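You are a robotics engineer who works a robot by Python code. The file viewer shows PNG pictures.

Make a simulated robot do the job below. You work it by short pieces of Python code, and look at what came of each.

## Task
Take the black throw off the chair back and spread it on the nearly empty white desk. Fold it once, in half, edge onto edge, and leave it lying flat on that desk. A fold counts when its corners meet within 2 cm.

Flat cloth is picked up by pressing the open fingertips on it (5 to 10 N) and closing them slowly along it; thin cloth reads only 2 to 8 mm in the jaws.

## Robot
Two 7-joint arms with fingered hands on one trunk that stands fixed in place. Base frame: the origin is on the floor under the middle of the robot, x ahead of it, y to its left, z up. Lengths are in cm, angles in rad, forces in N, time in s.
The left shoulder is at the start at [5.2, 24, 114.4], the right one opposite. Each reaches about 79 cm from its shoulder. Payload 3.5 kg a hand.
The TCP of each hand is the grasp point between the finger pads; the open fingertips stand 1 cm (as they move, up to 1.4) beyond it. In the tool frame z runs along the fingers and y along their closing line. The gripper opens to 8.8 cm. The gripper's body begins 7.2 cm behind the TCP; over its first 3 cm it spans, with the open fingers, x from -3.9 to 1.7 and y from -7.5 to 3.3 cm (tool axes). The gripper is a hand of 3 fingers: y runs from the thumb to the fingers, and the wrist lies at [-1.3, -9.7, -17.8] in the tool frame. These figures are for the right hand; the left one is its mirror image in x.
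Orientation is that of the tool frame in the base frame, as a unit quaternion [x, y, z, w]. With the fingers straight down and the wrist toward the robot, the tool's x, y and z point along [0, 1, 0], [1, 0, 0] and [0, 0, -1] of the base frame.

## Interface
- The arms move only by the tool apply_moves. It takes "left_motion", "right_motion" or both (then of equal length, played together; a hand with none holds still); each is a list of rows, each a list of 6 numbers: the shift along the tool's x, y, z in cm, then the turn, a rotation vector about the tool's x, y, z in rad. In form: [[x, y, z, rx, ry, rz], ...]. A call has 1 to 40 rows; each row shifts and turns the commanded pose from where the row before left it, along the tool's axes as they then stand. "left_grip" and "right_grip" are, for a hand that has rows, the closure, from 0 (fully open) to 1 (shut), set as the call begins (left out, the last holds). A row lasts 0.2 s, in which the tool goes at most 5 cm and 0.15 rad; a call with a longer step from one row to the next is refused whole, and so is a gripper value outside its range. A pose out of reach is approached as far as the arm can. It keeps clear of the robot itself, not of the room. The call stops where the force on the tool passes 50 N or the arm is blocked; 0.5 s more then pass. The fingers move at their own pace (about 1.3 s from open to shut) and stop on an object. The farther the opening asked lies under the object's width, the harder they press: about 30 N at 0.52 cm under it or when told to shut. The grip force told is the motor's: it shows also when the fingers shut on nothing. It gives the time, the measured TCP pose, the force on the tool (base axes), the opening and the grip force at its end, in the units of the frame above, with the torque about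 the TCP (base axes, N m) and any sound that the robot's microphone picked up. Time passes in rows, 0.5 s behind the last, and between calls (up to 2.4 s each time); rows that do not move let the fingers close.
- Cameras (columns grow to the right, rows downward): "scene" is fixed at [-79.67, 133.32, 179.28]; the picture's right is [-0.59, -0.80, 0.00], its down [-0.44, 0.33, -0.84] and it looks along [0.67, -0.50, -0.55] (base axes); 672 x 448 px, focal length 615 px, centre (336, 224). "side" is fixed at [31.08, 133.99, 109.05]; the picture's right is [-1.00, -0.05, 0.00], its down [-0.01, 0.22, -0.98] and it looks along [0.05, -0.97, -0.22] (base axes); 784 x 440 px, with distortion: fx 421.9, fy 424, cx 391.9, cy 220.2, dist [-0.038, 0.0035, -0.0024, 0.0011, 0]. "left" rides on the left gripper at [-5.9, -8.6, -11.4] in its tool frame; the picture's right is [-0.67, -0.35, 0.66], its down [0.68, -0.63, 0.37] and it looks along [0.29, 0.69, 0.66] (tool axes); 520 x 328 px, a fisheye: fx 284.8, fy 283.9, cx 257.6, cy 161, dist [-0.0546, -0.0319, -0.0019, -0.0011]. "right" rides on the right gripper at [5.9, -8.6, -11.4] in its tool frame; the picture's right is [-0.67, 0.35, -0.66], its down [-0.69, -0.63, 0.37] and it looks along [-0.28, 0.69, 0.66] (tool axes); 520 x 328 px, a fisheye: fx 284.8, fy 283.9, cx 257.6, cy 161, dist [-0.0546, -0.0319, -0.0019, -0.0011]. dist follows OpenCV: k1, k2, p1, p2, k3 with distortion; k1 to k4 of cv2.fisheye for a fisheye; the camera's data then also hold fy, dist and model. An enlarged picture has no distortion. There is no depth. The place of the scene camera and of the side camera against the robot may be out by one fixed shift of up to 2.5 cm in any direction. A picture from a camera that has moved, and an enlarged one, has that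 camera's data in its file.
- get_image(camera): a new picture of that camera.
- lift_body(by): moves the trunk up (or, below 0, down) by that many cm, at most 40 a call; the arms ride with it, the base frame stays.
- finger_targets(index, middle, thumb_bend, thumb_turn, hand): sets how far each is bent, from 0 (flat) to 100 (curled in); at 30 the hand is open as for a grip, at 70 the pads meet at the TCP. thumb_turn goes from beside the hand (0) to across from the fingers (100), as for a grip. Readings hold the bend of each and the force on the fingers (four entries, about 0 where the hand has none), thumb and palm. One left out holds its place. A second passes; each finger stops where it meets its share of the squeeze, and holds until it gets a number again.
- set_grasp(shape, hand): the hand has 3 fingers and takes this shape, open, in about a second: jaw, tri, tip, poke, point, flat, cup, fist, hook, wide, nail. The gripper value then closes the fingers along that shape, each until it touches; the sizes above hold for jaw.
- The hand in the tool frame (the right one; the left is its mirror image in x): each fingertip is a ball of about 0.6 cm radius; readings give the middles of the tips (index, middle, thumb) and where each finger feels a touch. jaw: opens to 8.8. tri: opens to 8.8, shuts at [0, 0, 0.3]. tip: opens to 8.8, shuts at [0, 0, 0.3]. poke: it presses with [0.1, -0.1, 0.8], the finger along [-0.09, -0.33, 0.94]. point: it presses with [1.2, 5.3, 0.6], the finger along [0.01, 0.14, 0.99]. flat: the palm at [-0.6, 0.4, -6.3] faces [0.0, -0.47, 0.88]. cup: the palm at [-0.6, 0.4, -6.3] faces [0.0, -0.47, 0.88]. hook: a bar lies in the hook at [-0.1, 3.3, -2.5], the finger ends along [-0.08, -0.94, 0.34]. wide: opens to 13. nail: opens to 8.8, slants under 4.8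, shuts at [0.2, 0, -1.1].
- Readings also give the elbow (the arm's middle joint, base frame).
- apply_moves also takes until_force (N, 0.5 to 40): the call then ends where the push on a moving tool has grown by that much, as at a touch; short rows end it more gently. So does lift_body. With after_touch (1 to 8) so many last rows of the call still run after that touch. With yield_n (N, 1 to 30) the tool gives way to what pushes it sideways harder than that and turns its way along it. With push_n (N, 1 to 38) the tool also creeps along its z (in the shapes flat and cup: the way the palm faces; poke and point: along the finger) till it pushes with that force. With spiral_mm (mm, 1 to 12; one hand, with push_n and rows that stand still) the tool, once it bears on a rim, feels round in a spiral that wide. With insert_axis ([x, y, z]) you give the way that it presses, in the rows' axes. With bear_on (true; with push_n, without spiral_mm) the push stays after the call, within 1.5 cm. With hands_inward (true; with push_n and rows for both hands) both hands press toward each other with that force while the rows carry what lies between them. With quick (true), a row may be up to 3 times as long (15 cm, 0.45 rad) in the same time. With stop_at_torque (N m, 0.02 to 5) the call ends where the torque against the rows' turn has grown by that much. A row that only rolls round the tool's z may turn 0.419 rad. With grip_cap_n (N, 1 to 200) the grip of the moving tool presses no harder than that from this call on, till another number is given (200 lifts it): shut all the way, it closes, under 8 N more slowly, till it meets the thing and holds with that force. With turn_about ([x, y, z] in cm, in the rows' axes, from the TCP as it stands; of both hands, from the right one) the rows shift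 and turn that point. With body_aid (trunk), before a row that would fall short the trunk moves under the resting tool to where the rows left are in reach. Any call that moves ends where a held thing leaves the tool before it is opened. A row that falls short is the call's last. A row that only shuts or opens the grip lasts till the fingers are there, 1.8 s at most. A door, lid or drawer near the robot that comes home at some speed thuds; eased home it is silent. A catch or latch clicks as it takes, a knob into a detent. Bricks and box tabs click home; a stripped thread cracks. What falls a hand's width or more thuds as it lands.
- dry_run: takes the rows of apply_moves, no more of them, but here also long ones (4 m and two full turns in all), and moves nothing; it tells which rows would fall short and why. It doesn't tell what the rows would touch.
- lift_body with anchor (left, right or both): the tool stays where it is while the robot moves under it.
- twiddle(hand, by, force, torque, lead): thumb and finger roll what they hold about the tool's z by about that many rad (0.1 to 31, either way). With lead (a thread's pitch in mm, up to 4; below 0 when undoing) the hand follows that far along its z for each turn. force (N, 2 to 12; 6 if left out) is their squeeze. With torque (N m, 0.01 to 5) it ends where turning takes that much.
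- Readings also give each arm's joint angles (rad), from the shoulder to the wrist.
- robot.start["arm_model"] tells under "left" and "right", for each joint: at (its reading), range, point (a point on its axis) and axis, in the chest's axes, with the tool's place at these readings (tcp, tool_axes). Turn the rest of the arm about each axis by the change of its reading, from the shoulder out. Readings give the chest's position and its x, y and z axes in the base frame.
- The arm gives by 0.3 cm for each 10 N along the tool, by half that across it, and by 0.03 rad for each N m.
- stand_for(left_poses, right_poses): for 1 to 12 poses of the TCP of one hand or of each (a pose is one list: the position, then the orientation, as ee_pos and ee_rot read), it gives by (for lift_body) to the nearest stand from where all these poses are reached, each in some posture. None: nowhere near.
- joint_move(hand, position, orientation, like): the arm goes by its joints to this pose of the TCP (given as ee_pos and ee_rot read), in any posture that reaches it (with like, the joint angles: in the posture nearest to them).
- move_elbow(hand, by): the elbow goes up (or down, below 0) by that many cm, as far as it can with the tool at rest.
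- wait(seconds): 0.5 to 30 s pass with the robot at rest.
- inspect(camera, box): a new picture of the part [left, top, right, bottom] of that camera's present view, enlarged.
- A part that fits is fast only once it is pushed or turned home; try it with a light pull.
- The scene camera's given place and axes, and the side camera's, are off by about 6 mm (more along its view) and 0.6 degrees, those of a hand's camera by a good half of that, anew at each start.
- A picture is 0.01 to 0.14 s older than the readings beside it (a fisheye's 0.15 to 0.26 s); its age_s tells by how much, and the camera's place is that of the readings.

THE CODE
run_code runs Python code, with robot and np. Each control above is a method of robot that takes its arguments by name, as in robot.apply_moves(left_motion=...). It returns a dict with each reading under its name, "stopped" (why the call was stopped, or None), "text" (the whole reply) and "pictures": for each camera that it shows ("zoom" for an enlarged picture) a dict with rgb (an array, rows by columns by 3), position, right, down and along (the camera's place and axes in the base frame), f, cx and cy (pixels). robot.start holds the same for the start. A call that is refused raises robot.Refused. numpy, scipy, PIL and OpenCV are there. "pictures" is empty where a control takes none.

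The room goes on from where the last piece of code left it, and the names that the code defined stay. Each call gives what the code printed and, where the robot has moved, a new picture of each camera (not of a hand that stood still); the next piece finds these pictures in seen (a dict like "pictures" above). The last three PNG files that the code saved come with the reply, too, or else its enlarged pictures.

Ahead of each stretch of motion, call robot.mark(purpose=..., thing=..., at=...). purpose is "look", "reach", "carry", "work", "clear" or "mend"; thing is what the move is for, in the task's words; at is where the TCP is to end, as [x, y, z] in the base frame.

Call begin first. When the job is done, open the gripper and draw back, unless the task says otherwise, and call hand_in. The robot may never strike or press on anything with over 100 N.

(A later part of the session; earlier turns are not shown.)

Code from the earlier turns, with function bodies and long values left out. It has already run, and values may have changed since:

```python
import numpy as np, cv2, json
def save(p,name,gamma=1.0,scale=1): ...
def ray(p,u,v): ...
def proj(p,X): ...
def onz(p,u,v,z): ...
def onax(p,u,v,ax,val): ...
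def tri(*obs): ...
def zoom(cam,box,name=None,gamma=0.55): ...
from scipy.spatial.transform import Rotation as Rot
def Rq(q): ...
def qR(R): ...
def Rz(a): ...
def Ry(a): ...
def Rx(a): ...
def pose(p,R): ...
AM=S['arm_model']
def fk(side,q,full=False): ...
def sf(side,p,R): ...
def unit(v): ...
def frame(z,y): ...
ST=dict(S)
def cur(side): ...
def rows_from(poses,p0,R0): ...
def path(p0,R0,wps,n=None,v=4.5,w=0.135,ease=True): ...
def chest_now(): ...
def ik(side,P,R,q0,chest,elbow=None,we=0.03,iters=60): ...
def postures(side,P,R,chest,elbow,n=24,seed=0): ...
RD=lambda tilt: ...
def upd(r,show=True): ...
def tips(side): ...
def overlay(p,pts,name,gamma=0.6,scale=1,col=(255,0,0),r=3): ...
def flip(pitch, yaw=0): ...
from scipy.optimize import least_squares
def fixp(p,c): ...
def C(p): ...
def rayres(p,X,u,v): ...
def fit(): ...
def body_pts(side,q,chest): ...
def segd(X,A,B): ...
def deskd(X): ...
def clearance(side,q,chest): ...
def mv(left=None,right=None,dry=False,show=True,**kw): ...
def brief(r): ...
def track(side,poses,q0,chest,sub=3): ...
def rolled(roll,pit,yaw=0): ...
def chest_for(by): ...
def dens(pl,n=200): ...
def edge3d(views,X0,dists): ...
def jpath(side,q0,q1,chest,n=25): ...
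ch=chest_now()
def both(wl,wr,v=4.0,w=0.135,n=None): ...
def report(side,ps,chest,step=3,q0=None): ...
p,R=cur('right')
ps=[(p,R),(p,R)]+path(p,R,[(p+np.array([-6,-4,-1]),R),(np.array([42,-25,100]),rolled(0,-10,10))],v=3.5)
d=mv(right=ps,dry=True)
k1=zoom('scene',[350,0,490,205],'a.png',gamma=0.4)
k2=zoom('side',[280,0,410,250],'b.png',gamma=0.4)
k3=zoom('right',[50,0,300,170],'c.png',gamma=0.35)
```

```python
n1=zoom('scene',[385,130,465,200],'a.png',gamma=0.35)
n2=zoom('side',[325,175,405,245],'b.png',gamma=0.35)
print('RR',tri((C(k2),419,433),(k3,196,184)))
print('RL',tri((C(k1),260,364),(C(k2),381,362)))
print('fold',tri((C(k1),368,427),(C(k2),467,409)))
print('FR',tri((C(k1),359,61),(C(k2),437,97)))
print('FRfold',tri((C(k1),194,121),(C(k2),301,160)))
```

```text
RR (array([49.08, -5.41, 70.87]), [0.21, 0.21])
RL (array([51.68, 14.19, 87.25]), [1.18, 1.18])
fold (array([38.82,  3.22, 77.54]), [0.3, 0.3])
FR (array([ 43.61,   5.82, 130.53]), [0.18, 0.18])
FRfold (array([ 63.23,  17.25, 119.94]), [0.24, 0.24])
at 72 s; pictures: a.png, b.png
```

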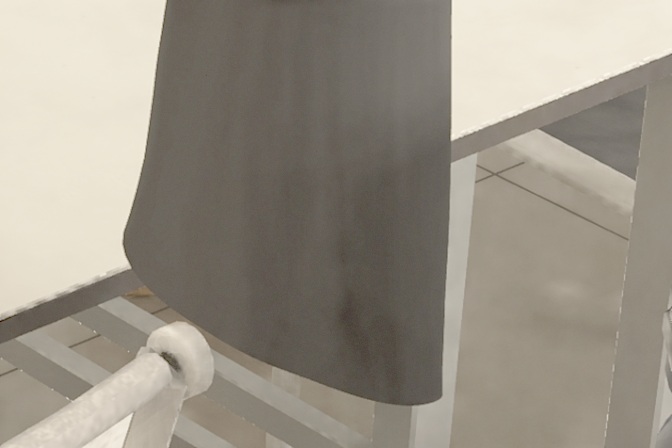

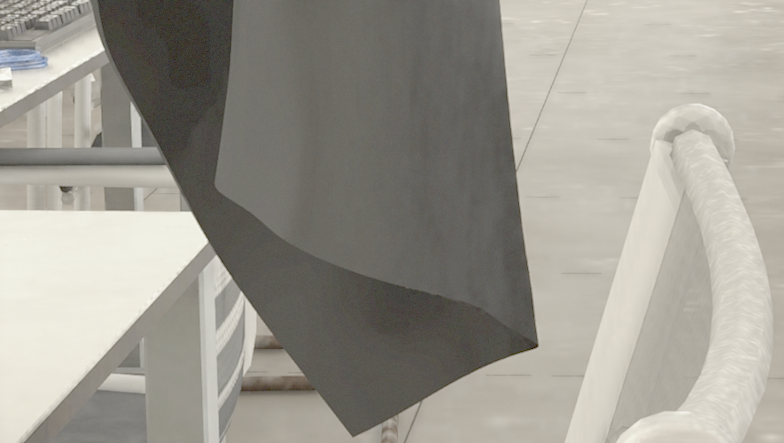

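```python
wl=[([44,-3,172],rolled(-80,45,-65))]
wr=[([39,-22,90],rolled(0,-15,50))]
pl,pr=both(wl,wr,w=0.11)
d=mv(left=pl,right=pr,dry=True)
_=report('left',pl,ch,5);_=report('right',pr,ch,5)
if 'fall short' not in d['text']:
    robot.mark(purpose='reach',thing='black throw',at=[46,-4,89])
    r=mv(left=pl,right=pr)
```

```text
every row is in reach
left fingertips at the last pose, as now bent (base frame): [[44.3, -2.6, 172.2], [43.2, -3.7, 171.8], [43.7, -2.7, 172.5]]
right fingertips at the last pose, as now bent (base frame): [[35.4, -18.7, 89.5], [35.6, -18.3, 90.8], [43.0, -25.1, 90.0]]
l 0 [ 49.71   6.04 171.35] [ 2.72  0.55 -1.71  0.96  1.49 -1.7  -1.57] [ 18.77  19.14 151.66] e0.00 chair 37.7 upper desk 76.0 upper
l 5 [ 47.59   2.7  171.59] [ 2.68  0.83 -1.53  1.29  1.43 -1.26 -1.74] [ 18.22  27.44 151.77] e0.00 chair 37.7 upper desk 76.1 upper
l 10 [ 45.48  -0.65 171.83] [ 2.52  0.96 -1.32  1.36  1.6  -0.78 -2.2 ] [ 20.46  32.03 149.16] e0.00 chair 36.7 upper desk 75.1 upper
l 14 [ 44.  -3. 172.] [ 2.32  0.92 -1.05  1.26  2.06 -0.68 -2.8 ] [ 24.34  31.9  146.15] e0.00 chair 35.5 upper desk 73.9 upper
r 0 [ 41.82 -24.94  99.56] [-0.16  0.53  0.16  2.16  1.9  -1.01 -2.13] [ -0.75 -39.97  96.14] e0.00 chair 42.9 fing desk 34.0 thumb
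r 5 [ 40.77 -23.85  96.02] [-0.1   0.6   0.11  1.97  2.21 -1.24 -2.31] [  1.13 -41.59  96.99] e0.00 chair 41.3 fing desk 31.3 thumb
r 10 [ 39.73 -22.76  92.48] [-0.    0.66  0.    1.77  2.43 -1.5  -2.41] [  4.27 -42.78  97.8 ] e0.00 chair 40.4 fing desk 28.8 thumb
r 14 [ 39. -22.  90.] [ 0.09  0.69 -0.1   1.62  2.56 -1.68 -2.45] [  7.04 -43.13  98.34] e0.00 chair 40.2 fing desk 27.2 thumb
t 78.4 stopped None
left [43.87, -3.04, 171.91] [0.047, -0.384, 0.879, -0.279] F [-0.5, -0.2, -2.2] w 0.0 gf 30.1 ff [0.0, 0.1, 0.1, 0.1, 0.0, 0.0] 
    q [2.3, 0.899, -0.986, 1.255, 2.018, -0.728, -2.779] elbow [24.81, 31.89, 145.78]
right [39.19, -22.15, 90.07] [-0.335, 0.72, 0.258, 0.55] F [0.3, 0.7, -0.1] w 8.31 gf 0.2 ff [0.0, 0.0, 0.0, 0.0, 0.0, 0.0] 
    q [0.091, 0.695, -0.094, 1.62, 2.566, -1.689, -2.436] elbow [7.31, -42.79, 98.4]
{"left joints allow a turn about the tool's z of": [4.712, -3.316], "right joints allow a turn about the tool's z of": [3.84, -1.222]}
chest [-0.7, -0.16, 122.04] [-29.5, 16.0]
at 78 s; pictures: scene, right, left, side
```

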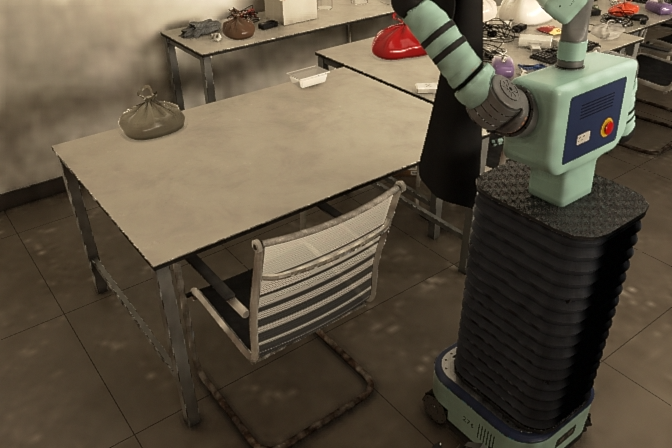

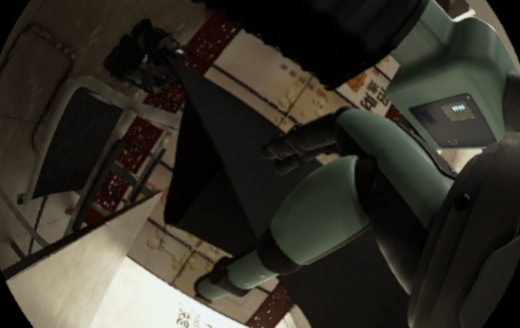

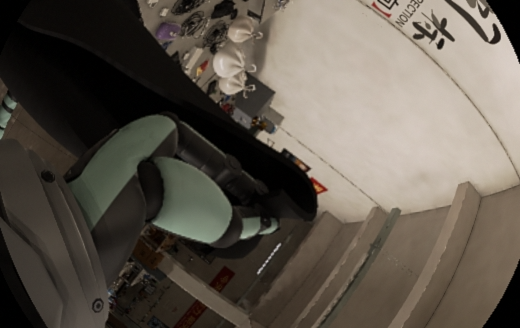

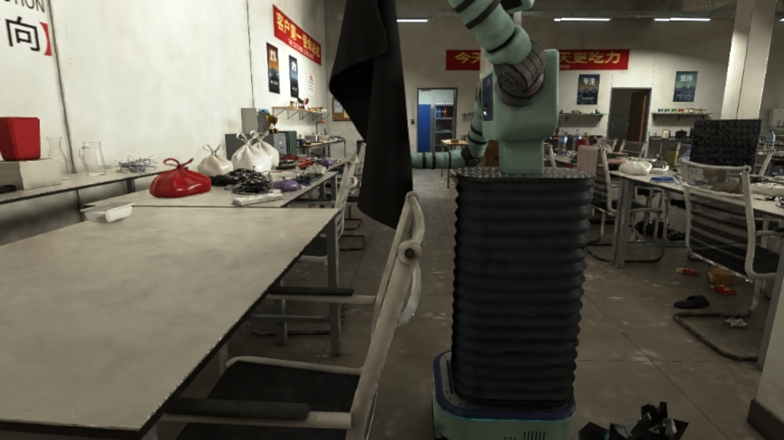

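```python
k3=zoom('right',[130,30,330,300],'a.png',gamma=0.3)
k2=zoom('side',[320,120,430,240],'b.png',gamma=0.35)
k1=zoom('scene',[400,100,500,215],'c.png',gamma=0.35)
```

```text
at 81 s; pictures: a.png, b.png, c.png
```

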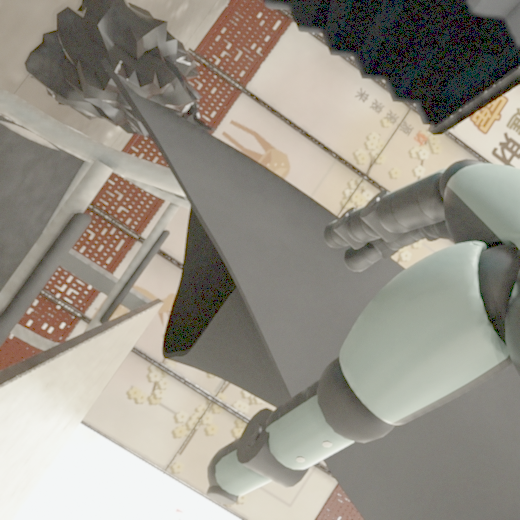

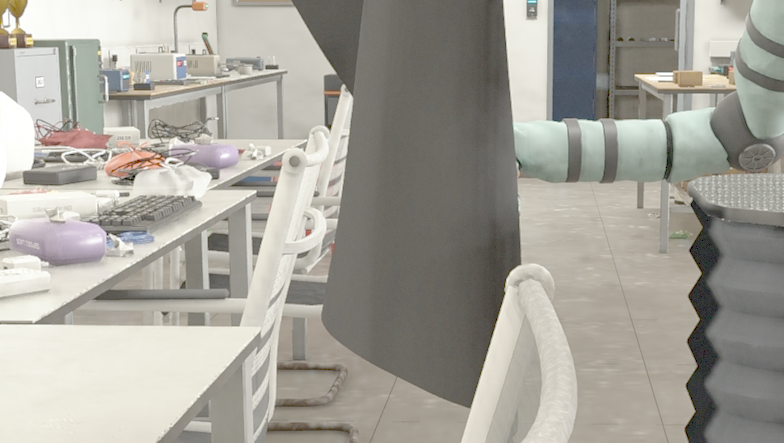

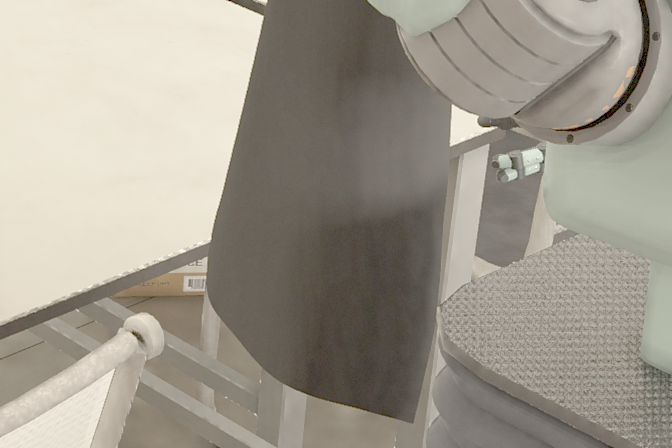

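```python
print({a:b for a,b in k3.items() if a!='rgb'})
print('fold',tri((k3,165,352),(C(k2),323,322)),tri((C(k1),208,290),(C(k2),323,322)))
print('RR',tri((k3,110,68),(C(k1),414,423)))
for u,v in ((236,289),(186,352),(190,205),(290,395)):
    o,d=ray(k3,u,v); print(u,v,d,[o+d*t for t in (25,30,35,40)])
k4=zoom('right',[150,140,270,260],'a.png',gamma=0.3)
k5=zoom('right',[200,150,420,328],'b.png',gamma=0.3)
k6=zoom('left',[0,0,260,200],'c.png',gamma=0.3)
```

```text
{'position': array([ 37.8 , -37.17,  87.5 ]), 'right': array([-0.56, -0.13,  0.82]), 'down': array([0.83, 0.  , 0.56]), 'along': array([-0.07,  0.99,  0.1 ]), 'f': 446.4, 'cx': 318.3, 'cy': 250.1, 'age_s': 0.173}
fold (array([49.04,  1.48, 85.32]), [0.43, 0.43]) (array([47.37,  4.18, 83.78]), [1.99, 1.99])
RR (array([32.61, -6.62, 72.14]), [0.95, 0.95])
236 289 [0.1 1.  0. ] [array([ 40.29, -12.29,  87.55]), array([40.78, -7.32, 87.56]), array([41.28, -2.34, 87.57]), array([41.78,  2.63, 87.58])]
186 352 [ 0.26  0.96 -0.01] [array([ 44.37, -13.05,  87.27]), array([45.69, -8.23, 87.22]), array([47.  , -3.4 , 87.17]), array([48.31,  1.42, 87.13])]
190 205 [ 0.    0.98 -0.18] [array([ 37.89, -12.58,  82.99]), array([37.91, -7.66, 82.09]), array([37.92, -2.74, 81.19]), array([37.94,  2.17, 80.29])]
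290 395 [0.22 0.95 0.22] [array([ 43.26, -13.42,  93.08]), array([44.35, -8.67, 94.2 ]), array([45.44, -3.92, 95.31]), array([46.53,  0.83, 96.43])]
at 84 s; pictures: a.png, b.png, c.png
```

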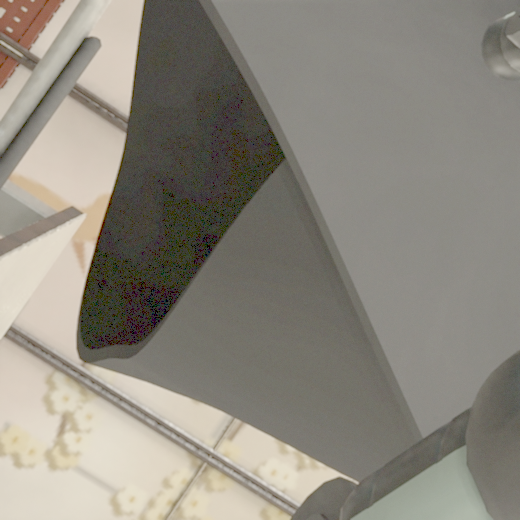

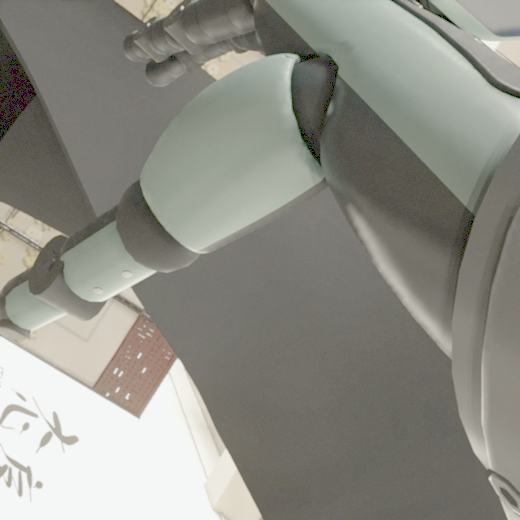

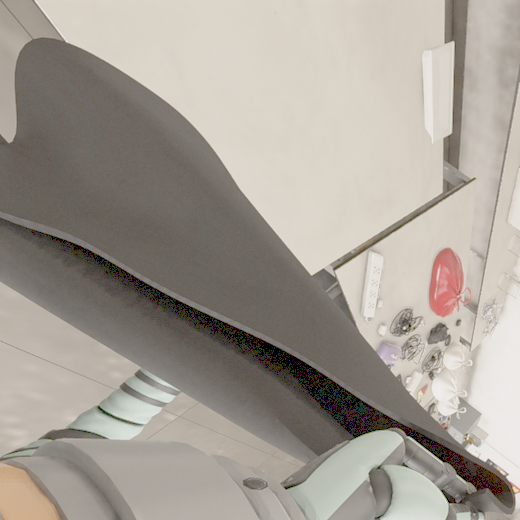

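```python
ch=chest_now()
def up_pose(tilt,az=0,lean=0):
    # fingers up, leaning by tilt toward azimuth az; closing line across
    return Rz(az)@Rx(-lean)@Ry(-(90-tilt))@frame([1,0,0],[0,1,0])
for tilt in (30,45):
    wl=[([43,1,181],rolled(-80,60,-65))]
    wr=[([43,-9,90],up_pose(tilt,5)),([39,-0.5,99],up_pose(tilt,5))]
    pl,pr=both(wl,wr)
    d=mv(left=pl,right=pr,dry=True)
    _=report('right',pr,ch,3)
_=report('left',pl,ch,5)
```

```text
right hand would fall short: row 8, 9, 10, 11, 12, 13, 14, 15, 16 (row 8: the arm would meet the robot's body; short by 0.9 cm and 0.087 rad; another posture of the arm reaches the last pose; with body_aid the robot looks for a place from which the rows are in reach)
left fingertips at the last pose, as now bent (base frame): [[43.5, 1.6, 181.2], [42.6, 0.3, 181.0], [42.8, 1.7, 181.5]]
right fingertips at the last pose, as now bent (base frame): [[39.0, 4.7, 98.9], [37.8, 4.7, 99.7], [39.4, -5.2, 99.0]]
r 0 [ 39.66 -22.08  90.06] [ 0.09  0.65 -0.07  1.6   2.55 -1.68 -2.5 ] [  6.85 -42.35  97.73] e0.00 chair 40.2 fing desk 26.9 thumb
r 3 [ 41.71 -20.38  90.02] [ 0.03  0.4   0.06  1.54  2.49 -1.63 -2.87] [  5.02 -36.09  93.96] e0.00 chair 38.3 fing desk 26.2 thumb
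r 6 [ 42.68 -16.96  90.01] [ 0.12 -0.14  0.52  1.43  2.39 -2.05 -3.  ] [  7.07 -21.52  91.92] e0.05 chair 34.9 fing desk 24.1 cam
r 9 [ 42.98 -12.44  90.  ] [ 0.47 -0.4   1.22  1.2   2.53 -2.73 -3.  ] [ 14.33 -14.05  95.46] e3.18 chair 33.5 fing desk 21.7 cam
r 12 [42.15 -6.23 91.97] [ 0.57 -0.4   1.35  1.13  2.73 -2.86 -3.  ] [ 16.31 -13.81  96.41] e11.12 chair 33.7 upper desk 20.6 cam
r 15 [39.  -0.5 99. ] [ 0.35 -0.4   1.03  1.8   2.47 -2.58 -3.  ] [ 11.61 -14.23  94.48] e23.77 chair 35.8 upper desk 30.5 cam
right hand would fall short: row 7, 8, 9, 10, 11, 12, 13, 14 (row 7: the arm would meet the robot's body; short by 0.7 cm and 0.052 rad; another posture of the arm reaches the last pose; with body_aid the robot looks for a place from which the rows are in reach)
left fingertips at the last pose, as now bent (base frame): [[43.5, 1.6, 181.2], [42.5, 0.3, 181.0], [42.8, 1.7, 181.5]]
right fingertips at the last pose, as now bent (base frame): [[39.0, 4.7, 98.8], [38.0, 4.7, 99.8], [39.4, -5.2, 99.0]]
r 0 [ 39.75 -21.89  90.06] [ 0.08  0.65 -0.07  1.61  2.53 -1.66 -2.49] [  6.79 -42.23  97.63] e0.00 chair 40.0 fing desk 26.8 thumb
r 3 [ 42.01 -19.1   90.02] [ 0.01  0.35  0.06  1.6   2.41 -1.54 -2.86] [  4.23 -34.8   93.42] e0.00 chair 37.0 fing desk 26.1 thumb
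r 6 [ 42.87 -14.68  90.  ] [ 0.11 -0.31  0.6   1.51  2.24 -2.01 -3.  ] [  6.49 -16.69  92.72] e0.19 chair 32.6 fing desk 25.3 cam
r 9 [43.  -9.3 90. ] [ 0.6  -0.4   1.49  1.38  2.44 -2.74 -3.  ] [ 16.58 -13.81  96.54] e14.33 chair 33.6 upper desk 23.8 cam
r 12 [39.67 -1.67 97.56] [-0.12 -0.4   0.44  1.77  2.12 -1.87 -3.  ] [  0.46 -13.74  93.61] e15.96 chair 29.2 fing desk 30.2 thumb
r 13 [39.  -0.5 99. ] [-0.29 -0.4   0.2   1.78  2.11 -1.72 -3.  ] [ -3.4  -13.02  94.5 ] e16.25 chair 23.5 fing desk 31.6 thumb
l 0 [ 43.84  -2.88 172.26] [ 2.29  0.9  -0.98  1.25  2.02 -0.72 -2.79] [ 24.8   31.65 145.76] e0.00 chair 35.5 upper desk 73.8 upper
l 5 [ 43.5   -1.33 175.76] [ 2.31  0.89 -0.95  1.18  2.   -0.66 -2.82] [ 24.63  31.1  146.15] e0.00 chair 35.6 upper desk 73.9 upper
l 10 [ 43.17   0.22 179.25] [ 2.33  0.86 -0.91  1.08  1.98 -0.61 -2.87] [ 24.47  30.15 146.66] e0.00 chair 35.8 upper desk 74.1 upper
l 13 [ 43.   1. 181.] [ 2.34  0.83 -0.89  1.03  1.98 -0.58 -2.9 ] [ 24.37  29.49 146.96] e0.00 chair 35.9 upper desk 74.1 upper
at 84 s; pictures: scene, side
```

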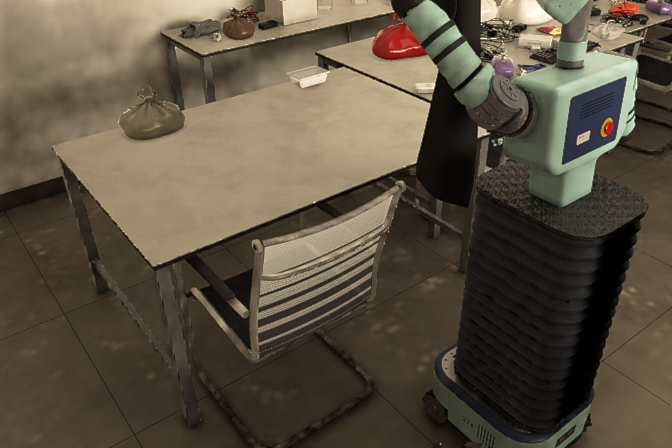

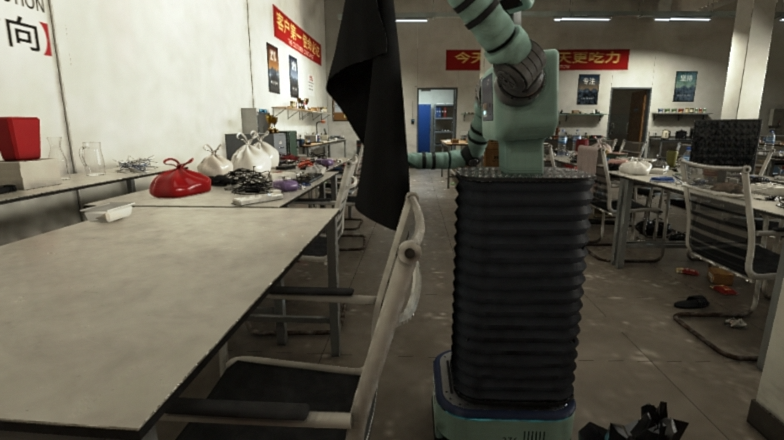

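```python
q0=np.array(ST['right_joint angles'])
for tilt,lean,az in ((25,15,5),(40,15,5)):
    Rr=up_pose(tilt,az,lean)
    for P in ([44,-7,91],[39,-0.5,99]):
        for E in ([25,-45,110],[35,-30,120]):
            for q,e in postures('right',P,Rr,ch,E,n=10):
                c,d,dev,sink,PP=jpath('right',q0,q,ch)
                print(tilt,P,q,e,'dev %.1f sink %.1f ymax %.1f desk %.1f'%(dev,sink,PP[:,1].max(),d[0]))
```

```text
25 [44, -7, 91] [ 0.8   0.5  -1.7   0.99  0.33  1.8  -3.  ] [ 24.38 -33.38 101.41] dev 18.4 sink 13.5 ymax -6.9 desk 8.7
25 [44, -7, 91] [ 0.82  0.49 -1.76  0.99 -1.63 -1.83  1.25] [ 24.87 -33.13 101.79] dev 25.5 sink 21.9 ymax -7.0 desk 11.0
25 [44, -7, 91] [ 1.13  0.27 -2.57  0.98  0.73  2.47  2.75] [ 30.   -26.01 106.  ] dev 17.4 sink 14.9 ymax 3.0 desk 14.6
25 [44, -7, 91] [ 1.13  0.27 -2.57  0.98 -0.49 -2.47  1.54] [ 30.   -25.98 106.  ] dev 24.9 sink 23.1 ymax -7.0 desk 13.5
25 [39, -0.5, 99] [ 0.1   0.18 -0.5   1.53  2.86 -1.13  1.75] [  6.8  -28.11  91.99] dev 5.8 sink 1.1 ymax -0.5 desk 27.2
25 [39, -0.5, 99] [ 0.87  0.62 -1.69  1.55 -1.73 -1.42  0.77] [ 25.75 -36.24 104.43] dev 18.8 sink 17.0 ymax -0.5 desk 11.0
25 [39, -0.5, 99] [ 1.34  0.36 -2.4   1.54  0.82  2.19  2.58] [ 33.3  -26.42 112.58] dev 13.8 sink 4.2 ymax 10.7 desk 22.9
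25 [39, -0.5, 99] [ 1.34  0.36 -2.4   1.54 -0.78 -2.19  0.98] [ 33.3  -26.42 112.58] dev 17.5 sink 17.1 ymax -0.5 desk 14.5
40 [44, -7, 91] [ 0.84  0.62 -1.8   1.31  0.68  1.57 -2.98] [ 24.92 -36.62 103.74] dev 13.9 sink 10.3 ymax -6.5 desk 13.0
40 [44, -7, 91] [ 0.84  0.62 -1.8   1.31 -1.54 -1.56  1.09] [ 24.91 -36.62 103.72] dev 22.3 sink 19.9 ymax -7.0 desk 10.3
40 [44, -7, 91] [ 1.23  0.33 -2.57  1.3   0.96  2.32  2.87] [ 31.73 -27.02 109.15] dev 15.9 sink 9.2 ymax 6.5 desk 18.2
40 [44, -7, 91] [ 1.23  0.33 -2.57  1.3  -0.47 -2.32  1.44] [ 31.74 -26.99 109.15] dev 21.7 sink 20.8 ymax -7.0 desk 13.9
40 [39, -0.5, 99] [ 0.04  0.28 -0.62  1.75  2.86 -0.7   1.7 ] [  4.68 -31.02  92.32] dev 5.4 sink 0.5 ymax -0.5 desk 27.3
40 [39, -0.5, 99] [ 0.87  0.68 -1.72  1.77 -1.49 -1.29  0.63] [ 25.47 -37.85 105.28] dev 16.4 sink 15.6 ymax -0.5 desk 12.4
40 [39, -0.5, 99] [ 1.38  0.4  -2.39  1.75  1.04  2.12  2.65] [ 33.75 -27.08 114.11] dev 12.7 sink 1.7 ymax 11.9 desk 24.3
40 [39, -0.5, 99] [ 1.38  0.4  -2.39  1.75 -0.64 -2.12  0.97] [ 33.76 -27.07 114.11] dev 16.2 sink 15.2 ymax -0.5 desk 16.4
at 84 s; pictures: none, as the robot has not moved
```

```python
from scipy.optimize import minimize
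def fkb(side,q,chest):
    c,Rc=chest; P,RT,pts,axs=fk(side,q,True); return Rc@P+c,Rc@RT,(Rc@pts.T).T+c
def design(side,q0,q1,chest,extra,n=15):
    rg=np.array(AM[side]['range']); ts=np.linspace(0,1,n)
    def qs(a,ts): return q0+np.outer(ts,q1-q0)+np.outer(np.sin(np.pi*ts),a[:7])+np.outer(np.sin(2*np.pi*ts),a[7:])
    def res(a):
        Q=qs(a,ts); F=[fkb(side,q,chest) for q in Q]; r=[]
        for i in range(n-1):
            r+=list((F[i+1][0]-F[i][0])/4.5); r+=list(Rot.from_matrix(F[i][1].T@F[i+1][1]).as_rotvec()/0.135); r+=list((Q[i+1]-Q[i])*1.0)
        for q,f in zip(Q,F):
            r+=list(20*np.maximum(0,q-rg[:,1]+0.1))+list(20*np.maximum(0,rg[:,0]+0.1-q)); r+=extra(q,*f)
        return np.array(r)
    s=least_squares(res,np.zeros(14),max_nfev=40)
    return qs(s.x,np.linspace(0,1,200))
def sample(side,Q,chest,v=4.5,w=0.135,dq=0.25,n=None):
    F=[fkb(side,q,chest) for q in Q]
    p0,R0=cur(side); dp=p0-F[0][0]; dR=R0@F[0][1].T
    d=[max(np.linalg.norm(F[i+1][0]-F[i][0])/v,Rot.from_matrix(F[i][1].T@F[i+1][1]).magnitude()/w,np.abs(Q[i+1]-Q[i]).max()/dq) for i in range(len(Q)-1)]
    L=np.r_[0,np.cumsum(d)]; n=n or int(np.ceil(L[-1]))+1
    idx=[min(len(Q)-1,int(round(a))) for a in np.interp(np.arange(1,n+1)/n*L[-1],L,np.arange(len(Q)))]
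    return [(F[i][0]+dp*(1-i/(len(Q)-1)),F[i][1]) for i in idx],Q[idx]
Rr=up_pose(15,5,15); preR=np.array([43,-6.5,89.])
q1,err,pts=ik('right',preR,Rr,[0.82,0.5,-1.76,1.0,-1.6,-1.8,1.25],ch,elbow=[25,-42,105]); print(q1,err,pts[3],pts[5])
def extra(q,P,R,pts):
    r=[8*max(0,q[5]+0.55)]
    for X,rad in ((P+5*R[:,1],2),(P-5*R[:,1],2),(pts[5],5)):
        r.append(max(0,4+rad-deskd(X))); r.append(max(0,24+rad-X[0])*(X[1]>-24))
        r.append(0.7*max(0,min(13+rad-np.hypot(X[0]-41,X[1]-3),X[2]-88)))
    r.append(max(0,min(-27-pts[3][1],0)*-1)*0.5)
    return r
Q=design('right',q0,q1,ch,extra)
pr,Qs=sample('right',Q,ch); print(len(pr))
d=mv(right=pr,dry=True)
_=report('right',pr,ch,2)
```

```text
[ 0.76  0.27 -1.69  0.54 -1.62 -2.15  1.5 ] 9.24419352656837e-06 [ 23.34 -27.21  98.81] [ 38.4  -20.67  75.23]
25
every row is in reach
right fingertips at the last pose, as now bent (base frame): [[43.1, -1.5, 87.8], [41.7, -1.4, 88.2], [43.4, -11.1, 90.4]]
r 0 [ 40.21 -19.62  89.85] [ 0.09  0.63 -0.1   1.71  2.35 -1.54 -2.41] [  6.81 -41.8   97.32] e0.00 chair 37.7 fing desk 26.6 thumb
r 2 [ 41.99 -15.24  89.58] [ 0.06  0.52 -0.16  1.9   1.87 -1.3  -2.33] [  6.08 -38.92  95.42] e0.00 chair 33.6 fing desk 26.2 thumb
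r 4 [ 43.08 -12.72  89.68] [ 0.05  0.43 -0.22  1.99  1.5  -1.2  -2.25] [  5.61 -36.26  94.08] e0.00 chair 31.5 fing desk 26.4 thumb
r 6 [ 43.83 -10.84  90.19] [ 0.03  0.33 -0.25  2.04  1.24 -1.14 -2.24] [  4.84 -33.32  92.95] e0.00 chair 30.1 fing desk 26.0 fing
r 8 [44.3  -9.23 90.77] [ 0.    0.24 -0.29  2.05  1.06 -1.06 -2.33] [  3.8  -30.71  92.22] e0.00 chair 29.0 fing desk 25.3 fing
r 10 [44.63 -8.04 91.03] [-0.03  0.19 -0.31  2.03  0.96 -0.93 -2.46] [  2.9  -29.16  91.93] e0.00 chair 28.1 fing desk 24.8 fing
r 12 [45.09 -7.33 90.96] [-0.04  0.18 -0.35  1.98  0.95 -0.76 -2.63] [  2.47 -28.87  91.89] e0.00 chair 27.7 fing desk 24.0 fing
r 14 [45.83 -7.01 90.74] [-0.01  0.25 -0.41  1.89  1.05 -0.5  -2.88] [  3.34 -30.74  92.22] e0.00 chair 27.8 fing desk 23.0 fing
r 16 [46.54 -6.81 90.55] [ 0.23  0.59 -0.8   1.77  1.16  0.11 -3.  ] [ 10.54 -38.96  96.27] e0.00 chair 28.0 fing desk 22.4 fing
r 18 [46.95 -6.43 90.2 ] [ 0.53  0.71 -1.22  1.56  0.81  0.69 -2.76] [ 18.01 -40.41 100.52] e0.00 chair 27.6 fing desk 22.2 fing
r 20 [46.79 -6.14 89.64] [ 0.64  0.61 -1.37  1.26  0.44  1.14 -2.64] [ 20.85 -37.39 100.48] e0.00 chair 27.0 fing desk 20.0 cam
r 22 [45.79 -6.33 89.33] [ 0.67  0.45 -1.39  0.9   0.12  1.6  -2.73] [ 21.88 -32.74  99.02] e0.00 chair 26.5 fing desk 17.5 cam
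r 24 [43.  -6.5 89. ] [ 0.68  0.27 -1.36  0.54 -0.23  2.06 -3.  ] [ 21.9  -27.5   97.75] e0.06 chair 25.4 fing desk 17.2 cam
at 84 s; pictures: scene, side
```

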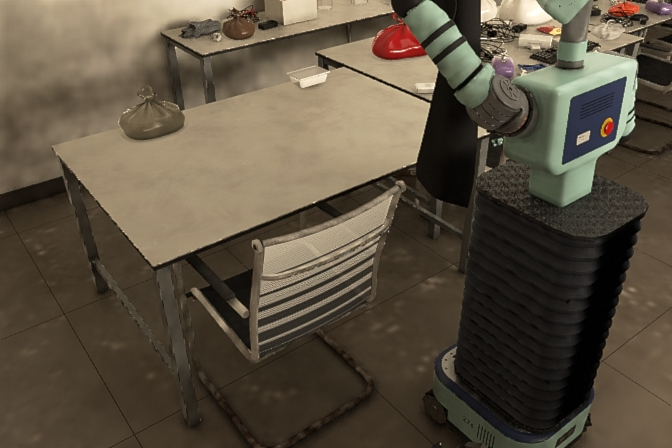

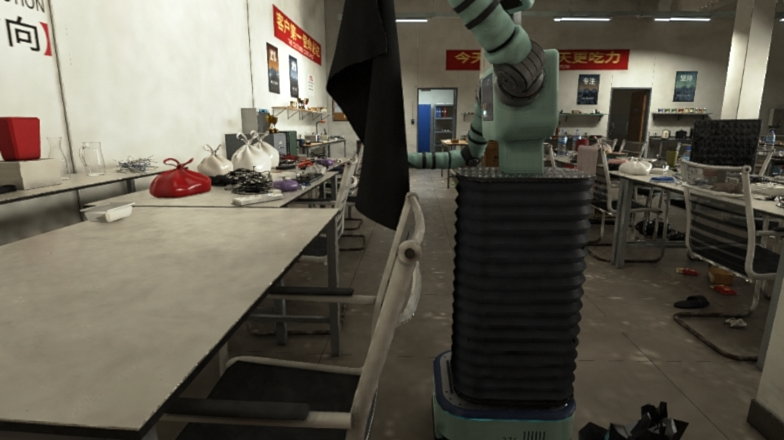

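```python
for pit,az in ((40,90),(45,100),(35,80)):
    Rr=rolled(-90,pit,az)
    wl=[([41,1,180],rolled(-80,52,-65))]
    wr=[([42,-15,91],Rr),([38,-0.5,97.5],Rr)]
    pl,pr=both(wl,wr)
    d=mv(left=pl,right=pr,dry=True)
    _=report('right',pr,ch,3)
```

```text
right hand would fall short: row 11, 12, 13, 14, 16, 17, 18, 19 (row 11: joint 6, 7 at its end (1 is at the shoulder); short by 0.4 cm and 0.07 rad; another posture of the arm reaches the last pose; with body_aid the robot looks for a place from which the rows are in reach)
left fingertips at the last pose, as now bent (base frame): [[41.5, 1.5, 180.2], [40.5, 0.3, 179.9], [40.8, 1.6, 180.6]]
right fingertips at the last pose, as now bent (base frame): [[38.4, 3.0, 93.8], [37.0, 3.2, 93.8], [37.9, -3.4, 101.4]]
r 0 [ 39.49 -22.14  90.07] [ 0.1   0.67 -0.08  1.59  2.55 -1.71 -2.5 ] [  7.27 -42.69  98.05] e0.00 chair 40.4 fing desk 27.0 thumb
r 3 [ 40.84 -21.68  90.12] [ 0.11  0.54  0.    1.51  2.53 -1.81 -2.86] [  7.66 -39.69  96.08] e0.00 chair 40.3 fing desk 25.2 cam
r 6 [ 41.59 -20.52  90.25] [ 0.18  0.23  0.32  1.42  2.47 -2.23 -3.  ] [  9.58 -31.68  93.11] e0.01 chair 39.5 fing desk 23.1 cam
r 9 [ 41.92 -18.68  90.48] [ 0.34 -0.03  0.67  1.33  2.6  -2.81 -3.  ] [ 13.5  -24.41  93.25] e0.00 chair 38.0 fing desk 22.0 cam
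r 12 [ 42.   -16.17  90.83] [ 0.43 -0.07  0.73  1.19  2.76 -2.86 -3.  ] [ 15.81 -23.06  94.16] e7.99 chair 36.2 fing desk 20.3 cam
r 15 [40.48 -8.79 93.61] [ 0.41 -0.29  0.72  1.39  2.69 -2.86 -3.  ] [ 14.45 -16.64  94.65] e9.50 chair 29.0 fing desk 22.9 cam
r 18 [38.  -0.5 97.5] [ 0.35 -0.4   0.69  1.7   2.45 -2.86 -3.  ] [ 12.22 -13.58  94.92] e10.89 chair 27.9 fing desk 28.1 cam
right hand would fall short: row 11, 12, 13, 14, 17, 18, 19 (row 11: joint 6, 7 at its end (1 is at the shoulder); short by 0.6 cm and 0.105 rad; another posture of the arm reaches the last pose; with body_aid the robot looks for a place from which the rows are in reach)
left fingertips at the last pose, as now bent (base frame): [[41.5, 1.5, 180.2], [40.5, 0.3, 179.9], [40.8, 1.6, 180.6]]
right fingertips at the last pose, as now bent (base frame): [[37.8, 3.3, 94.1], [36.4, 3.2, 94.1], [38.5, -3.7, 101.1]]
r 0 [ 39.49 -22.14  90.07] [ 0.1   0.67 -0.08  1.59  2.56 -1.71 -2.5 ] [  7.32 -42.65  98.03] e0.00 chair 40.4 fing desk 27.0 thumb
r 3 [ 40.84 -21.68  90.12] [ 0.13  0.54 -0.01  1.46  2.61 -1.86 -2.87] [  8.29 -39.55  96.1 ] e0.00 chair 40.3 fing desk 24.6 cam
r 6 [ 41.59 -20.54  90.25] [ 0.22  0.26  0.28  1.31  2.61 -2.3  -3.  ] [ 10.88 -32.46  93.62] e0.00 chair 39.4 fing desk 21.7 cam
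r 9 [ 41.92 -18.71  90.48] [ 0.37  0.07  0.56  1.15  2.79 -2.85 -3.  ] [ 14.81 -27.11  93.86] e0.00 chair 37.8 fing desk 20.0 cam
r 12 [ 42.   -16.21  90.82] [ 0.47  0.07  0.55  0.94  2.86 -2.86 -3.  ] [ 17.81 -26.5   95.15] e8.94 chair 35.7 fing desk 17.2 cam
r 15 [40.5  -8.88 93.57] [ 0.45 -0.14  0.56  1.14  2.86 -2.86 -3.  ] [ 16.54 -20.57  94.71] e9.80 chair 28.7 fing desk 20.0 cam
r 18 [38.  -0.5 97.5] [ 0.39 -0.4   0.56  1.45  2.66 -2.86 -3.  ] [ 13.37 -13.13  95.48] e7.64 chair 21.5 fing desk 25.3 cam
right hand would fall short: row 11, 12, 13, 14, 15, 16, 17, 18 (row 11: joint 6, 7 at its end (1 is at the shoulder); short by 0.9 cm and 0.14 rad; another posture of the arm reaches the last pose; with body_aid the robot looks for a place from which the rows are in reach)
left fingertips at the last pose, as now bent (base frame): [[41.5, 1.5, 180.2], [40.5, 0.3, 179.9], [40.8, 1.6, 180.6]]
right fingertips at the last pose, as now bent (base frame): [[38.9, 2.6, 93.6], [37.6, 3.0, 93.5], [37.4, -3.0, 101.6]]
r 0 [ 39.5  -22.14  90.07] [ 0.1   0.67 -0.08  1.6   2.54 -1.7  -2.5 ] [  7.23 -42.71  98.06] e0.00 chair 40.4 fing desk 27.0 thumb
r 3 [ 40.92 -21.61  90.13] [ 0.09  0.54  0.02  1.57  2.46 -1.77 -2.86] [  7.09 -39.66  95.97] e0.00 chair 40.3 fing desk 25.8 cam
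r 6 [ 41.66 -20.3   90.28] [ 0.16  0.15  0.39  1.53  2.33 -2.23 -3.  ] [  8.77 -29.64  92.51] e0.03 chair 39.5 fing desk 24.5 cam
r 9 [ 41.95 -18.23  90.54] [ 0.35 -0.17  0.81  1.49  2.46 -2.86 -3.  ] [ 13.15 -20.63  93.37] e0.49 chair 37.9 fing desk 24.2 cam
r 12 [ 42.   -15.41  90.94] [ 0.44 -0.23  0.91  1.39  2.59 -2.86 -3.  ] [ 15.08 -18.7   94.4 ] e9.87 chair 36.0 fing desk 22.6 cam
r 15 [39.57 -5.71 95.06] [ 0.4  -0.4   0.88  1.75  2.4  -2.86 -3.  ] [ 13.16 -13.8   95.13] e11.33 chair 33.4 fing desk 28.7 cam
r 17 [38.  -0.5 97.5] [ 0.35 -0.4   0.82  1.98  2.25 -2.86 -3.  ] [ 12.15 -13.83  94.8 ] e17.45 chair 35.2 upper desk 29.8 fing
at 84 s; pictures: scene, side
```

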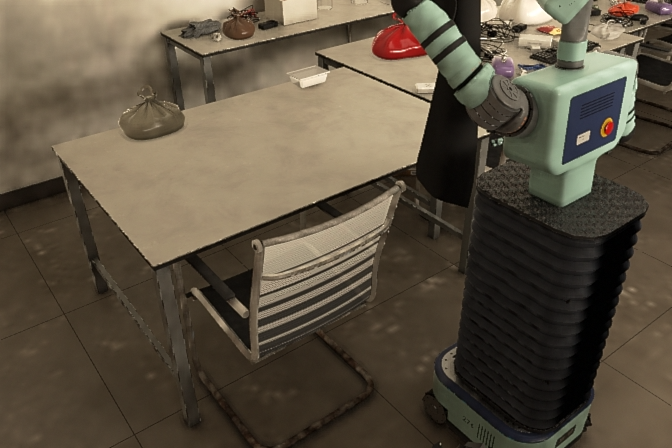

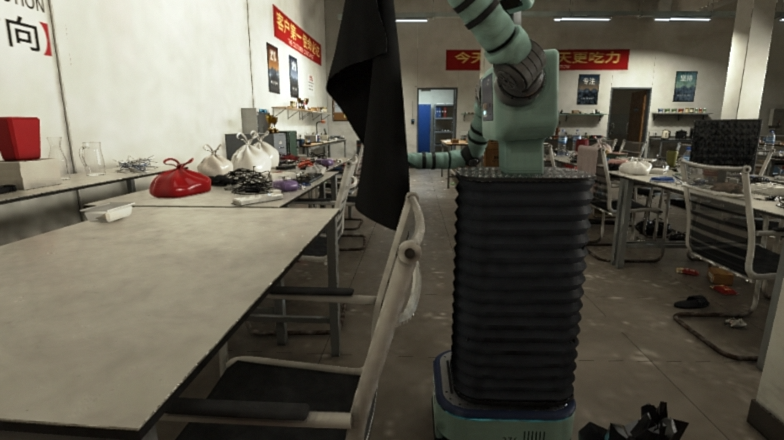

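```python
for pit,az in ((40,90),):
    Rr=rolled(-90,pit,az)
    for P in ([42,-15,91],[38,-0.5,97.5]):
        for E in ([15,-50,105],[25,-45,112],[35,-35,120]):
            for q,e in postures('right',P,Rr,ch,E,n=12):
                c,d,dev,sink,PP=jpath('right',q0,q,ch)
                print(P,q,e,'dev %.1f sink %.1f ymax %.1f desk %.1f'%(dev,sink,PP[:,1].max(),d[0]))
```

```text
[42, -15, 91] [ 0.57  0.83 -1.04  1.2  -0.6   1.43 -2.62] [ 18.86 -43.25 103.63] dev 21.6 sink 9.7 ymax -15.0 desk 8.8
[42, -15, 91] [ 0.6   0.84 -1.11  1.2  -2.86 -1.42  1.3 ] [ 19.44 -43.41 104.27] dev 31.9 sink 16.9 ymax -15.0 desk 16.1
[42, -15, 91] [ 0.93  0.89 -1.73  1.2  -0.02  1.48 -3.  ] [ 24.83 -42.69 109.6 ] dev 17.8 sink 10.3 ymax -13.8 desk 8.9
[42, -15, 91] [ 0.95  0.88 -1.78  1.2  -2.26 -1.49  0.97] [ 25.29 -42.44 109.99] dev 26.5 sink 17.7 ymax -15.0 desk 12.3
[42, -15, 91] [ 1.3   0.65 -2.57  1.19  0.5   1.89  2.77] [ 31.58 -35.46 114.22] dev 18.3 sink 14.0 ymax -3.2 desk 14.4
[42, -15, 91] [ 0.43 -0.09  0.7   1.19  2.57 -2.86  2.72] [ 15.8  -22.51  94.18] dev 2.9 sink 0.4 ymax -15.0 desk 22.5
[42, -15, 91] [ 1.3   0.65 -2.57  1.19 -1.44 -1.89  0.84] [ 31.59 -35.43 114.22] dev 21.5 sink 20.0 ymax -14.1 desk 11.0
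[38, -0.5, 97.5] [ 0.6   0.77 -1.08  1.68 -0.47  0.77 -2.29] [ 19.88 -41.63 102.88] dev 17.2 sink 7.2 ymax -0.5 desk 13.6
[38, -0.5, 97.5] [ 0.51  0.71 -0.94  1.68  2.86 -0.83  1.44] [ 17.9  -40.79 100.75] dev 3.8 sink 0.1 ymax -0.5 desk 27.1
[38, -0.5, 97.5] [ 0.76  0.83 -1.31  1.68 -2.86 -0.75  0.97] [ 22.84 -42.06 106.16] dev 22.7 sink 13.5 ymax -0.5 desk 11.7
[38, -0.5, 97.5] [ 0.96  0.85 -1.58  1.69  0.25  0.81 -2.87] [ 26.07 -41.42 109.85] dev 15.5 sink 5.0 ymax -0.4 desk 16.5
[38, -0.5, 97.5] [ 0.51  0.71 -0.94  1.68  2.86 -0.82  1.44] [ 17.91 -40.8  100.75] dev 3.8 sink 0.1 ymax -0.5 desk 27.1
[38, -0.5, 97.5] [ 0.96  0.85 -1.58  1.69 -2.47 -0.81  0.7 ] [ 26.07 -41.42 109.85] dev 21.9 sink 13.4 ymax -0.5 desk 11.0
[38, -0.5, 97.5] [ 1.45  0.66 -2.31  1.67  0.83  1.3   2.8 ] [ 33.39 -33.6  118.77] dev 11.2 sink 4.0 ymax 6.8 desk 23.7
[38, -0.5, 97.5] [ 1.45  0.66 -2.31  1.67 -1.58 -1.3   0.39] [ 33.39 -33.59 118.76] dev 18.4 sink 13.9 ymax 0.1 desk 11.4
at 84 s; pictures: none, as the robot has not moved
```

```python
Rr=rolled(-90,40,90); preR=np.array([42,-15,91.])
q1,err,pts=ik('right',preR,Rr,[0.57,0.83,-1.04,1.2,-0.6,1.43,-2.62],ch,elbow=[18,-43,103]); print(q1,err)
def extra(q,P,R,pts):
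    r=[]
    for X,rad in ((P+5*R[:,1],2),(P-5*R[:,1],2),(pts[5],5)):
        r.append(max(0,4+rad-deskd(X))); r.append(max(0,24+rad-X[0])*(X[1]>-24))
        r.append(0.7*max(0,14+rad-np.hypot(X[0]-39,X[1]-2)))
    return r
Q=design('right',q0,q1,ch,extra)
pr,Qs=sample('right',Q,ch); print(len(pr))
pr2=pr+path(preR,Rr,[([38,-0.5,97.5],Rr)])
d=mv(right=pr2,dry=True)
_=report('right',pr2,ch,2)
```

```text
[ 0.53  0.81 -0.96  1.19 -0.68  1.44 -2.58] 1.9932227868108546e-06
18
right hand would fall short: row 10, 11, 12, 13, 14, 15, 16, 17, 18 (row 10: the arm would meet the robot's body; short by 0.6 cm and 0.105 rad; another posture of the arm reaches the last pose; with body_aid the robot looks for a place from which the rows are in reach)
right fingertips at the last pose, as now bent (base frame): [[38.4, 3.0, 93.8], [37.0, 3.2, 93.8], [37.9, -3.4, 101.3]]
r 0 [ 39.01 -21.03  90.66] [ 0.04  0.66 -0.06  1.74  2.4  -1.59 -2.46] [  5.61 -42.56  97.74] e0.00 chair 39.1 fing desk 28.1 thumb
r 2 [ 38.09 -18.69  91.76] [-0.06  0.58 -0.03  1.97  2.09 -1.44 -2.51] [  2.44 -40.73  96.35] e0.00 chair 36.6 fing desk 30.6 thumb
r 4 [ 36.67 -16.65  92.68] [-0.16  0.47 -0.03  2.16  1.78 -1.35 -2.6 ] [ -1.11 -37.8   95.  ] e0.00 chair 34.6 fing desk 33.5 thumb
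r 6 [ 35.91 -16.26  93.38] [-0.25  0.36 -0.02  2.24  1.63 -1.29 -2.8 ] [ -4.16 -34.73  94.27] e0.00 chair 34.3 fing desk 33.9 fing
r 8 [ 36.17 -17.17  94.02] [-0.28  0.16  0.11  2.2   1.72 -1.42 -3.  ] [ -5.07 -29.42  93.05] e1.74 chair 35.3 fing desk 33.4 fing
r 10 [ 36.87 -18.14  94.31] [ 0.06 -0.4   0.73  2.08  2.08 -2.46 -3.  ] [  4.71 -14.29  93.32] e0.74 chair 37.1 fing desk 32.4 fing
r 12 [ 37.77 -18.36  93.91] [ 0.19 -0.36  0.84  1.89  2.38 -2.77 -3.  ] [  8.15 -15.6   93.25] e0.00 chair 37.1 fing desk 31.2 fing
r 14 [ 39.12 -17.79  93.05] [ 0.27 -0.24  0.8   1.66  2.58 -2.86 -3.  ] [ 10.67 -18.67  92.99] e2.56 chair 36.8 fing desk 28.2 cam
r 16 [ 41.   -16.33  91.92] [ 0.38 -0.13  0.75  1.35  2.74 -2.86 -3.  ] [ 14.24 -21.59  93.64] e7.91 chair 36.1 fing desk 22.9 cam
r 18 [ 41.5  -13.19  91.81] [ 0.44 -0.13  0.72  1.21  2.79 -2.86 -3.  ] [ 16.02 -21.21  94.39] e10.76 chair 33.7 fing desk 20.5 cam
r 20 [39.5  -5.94 95.06] [ 0.39 -0.39  0.7   1.5   2.62 -2.86 -3.  ] [ 13.2  -13.72  95.18] e8.78 chair 25.9 fing desk 24.9 cam
r 22 [38.  -0.5 97.5] [ 0.35 -0.4   0.69  1.7   2.45 -2.86 -3.  ] [ 12.22 -13.58  94.92] e10.89 chair 27.9 fing desk 28.1 cam
at 84 s; pictures: scene, side
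```

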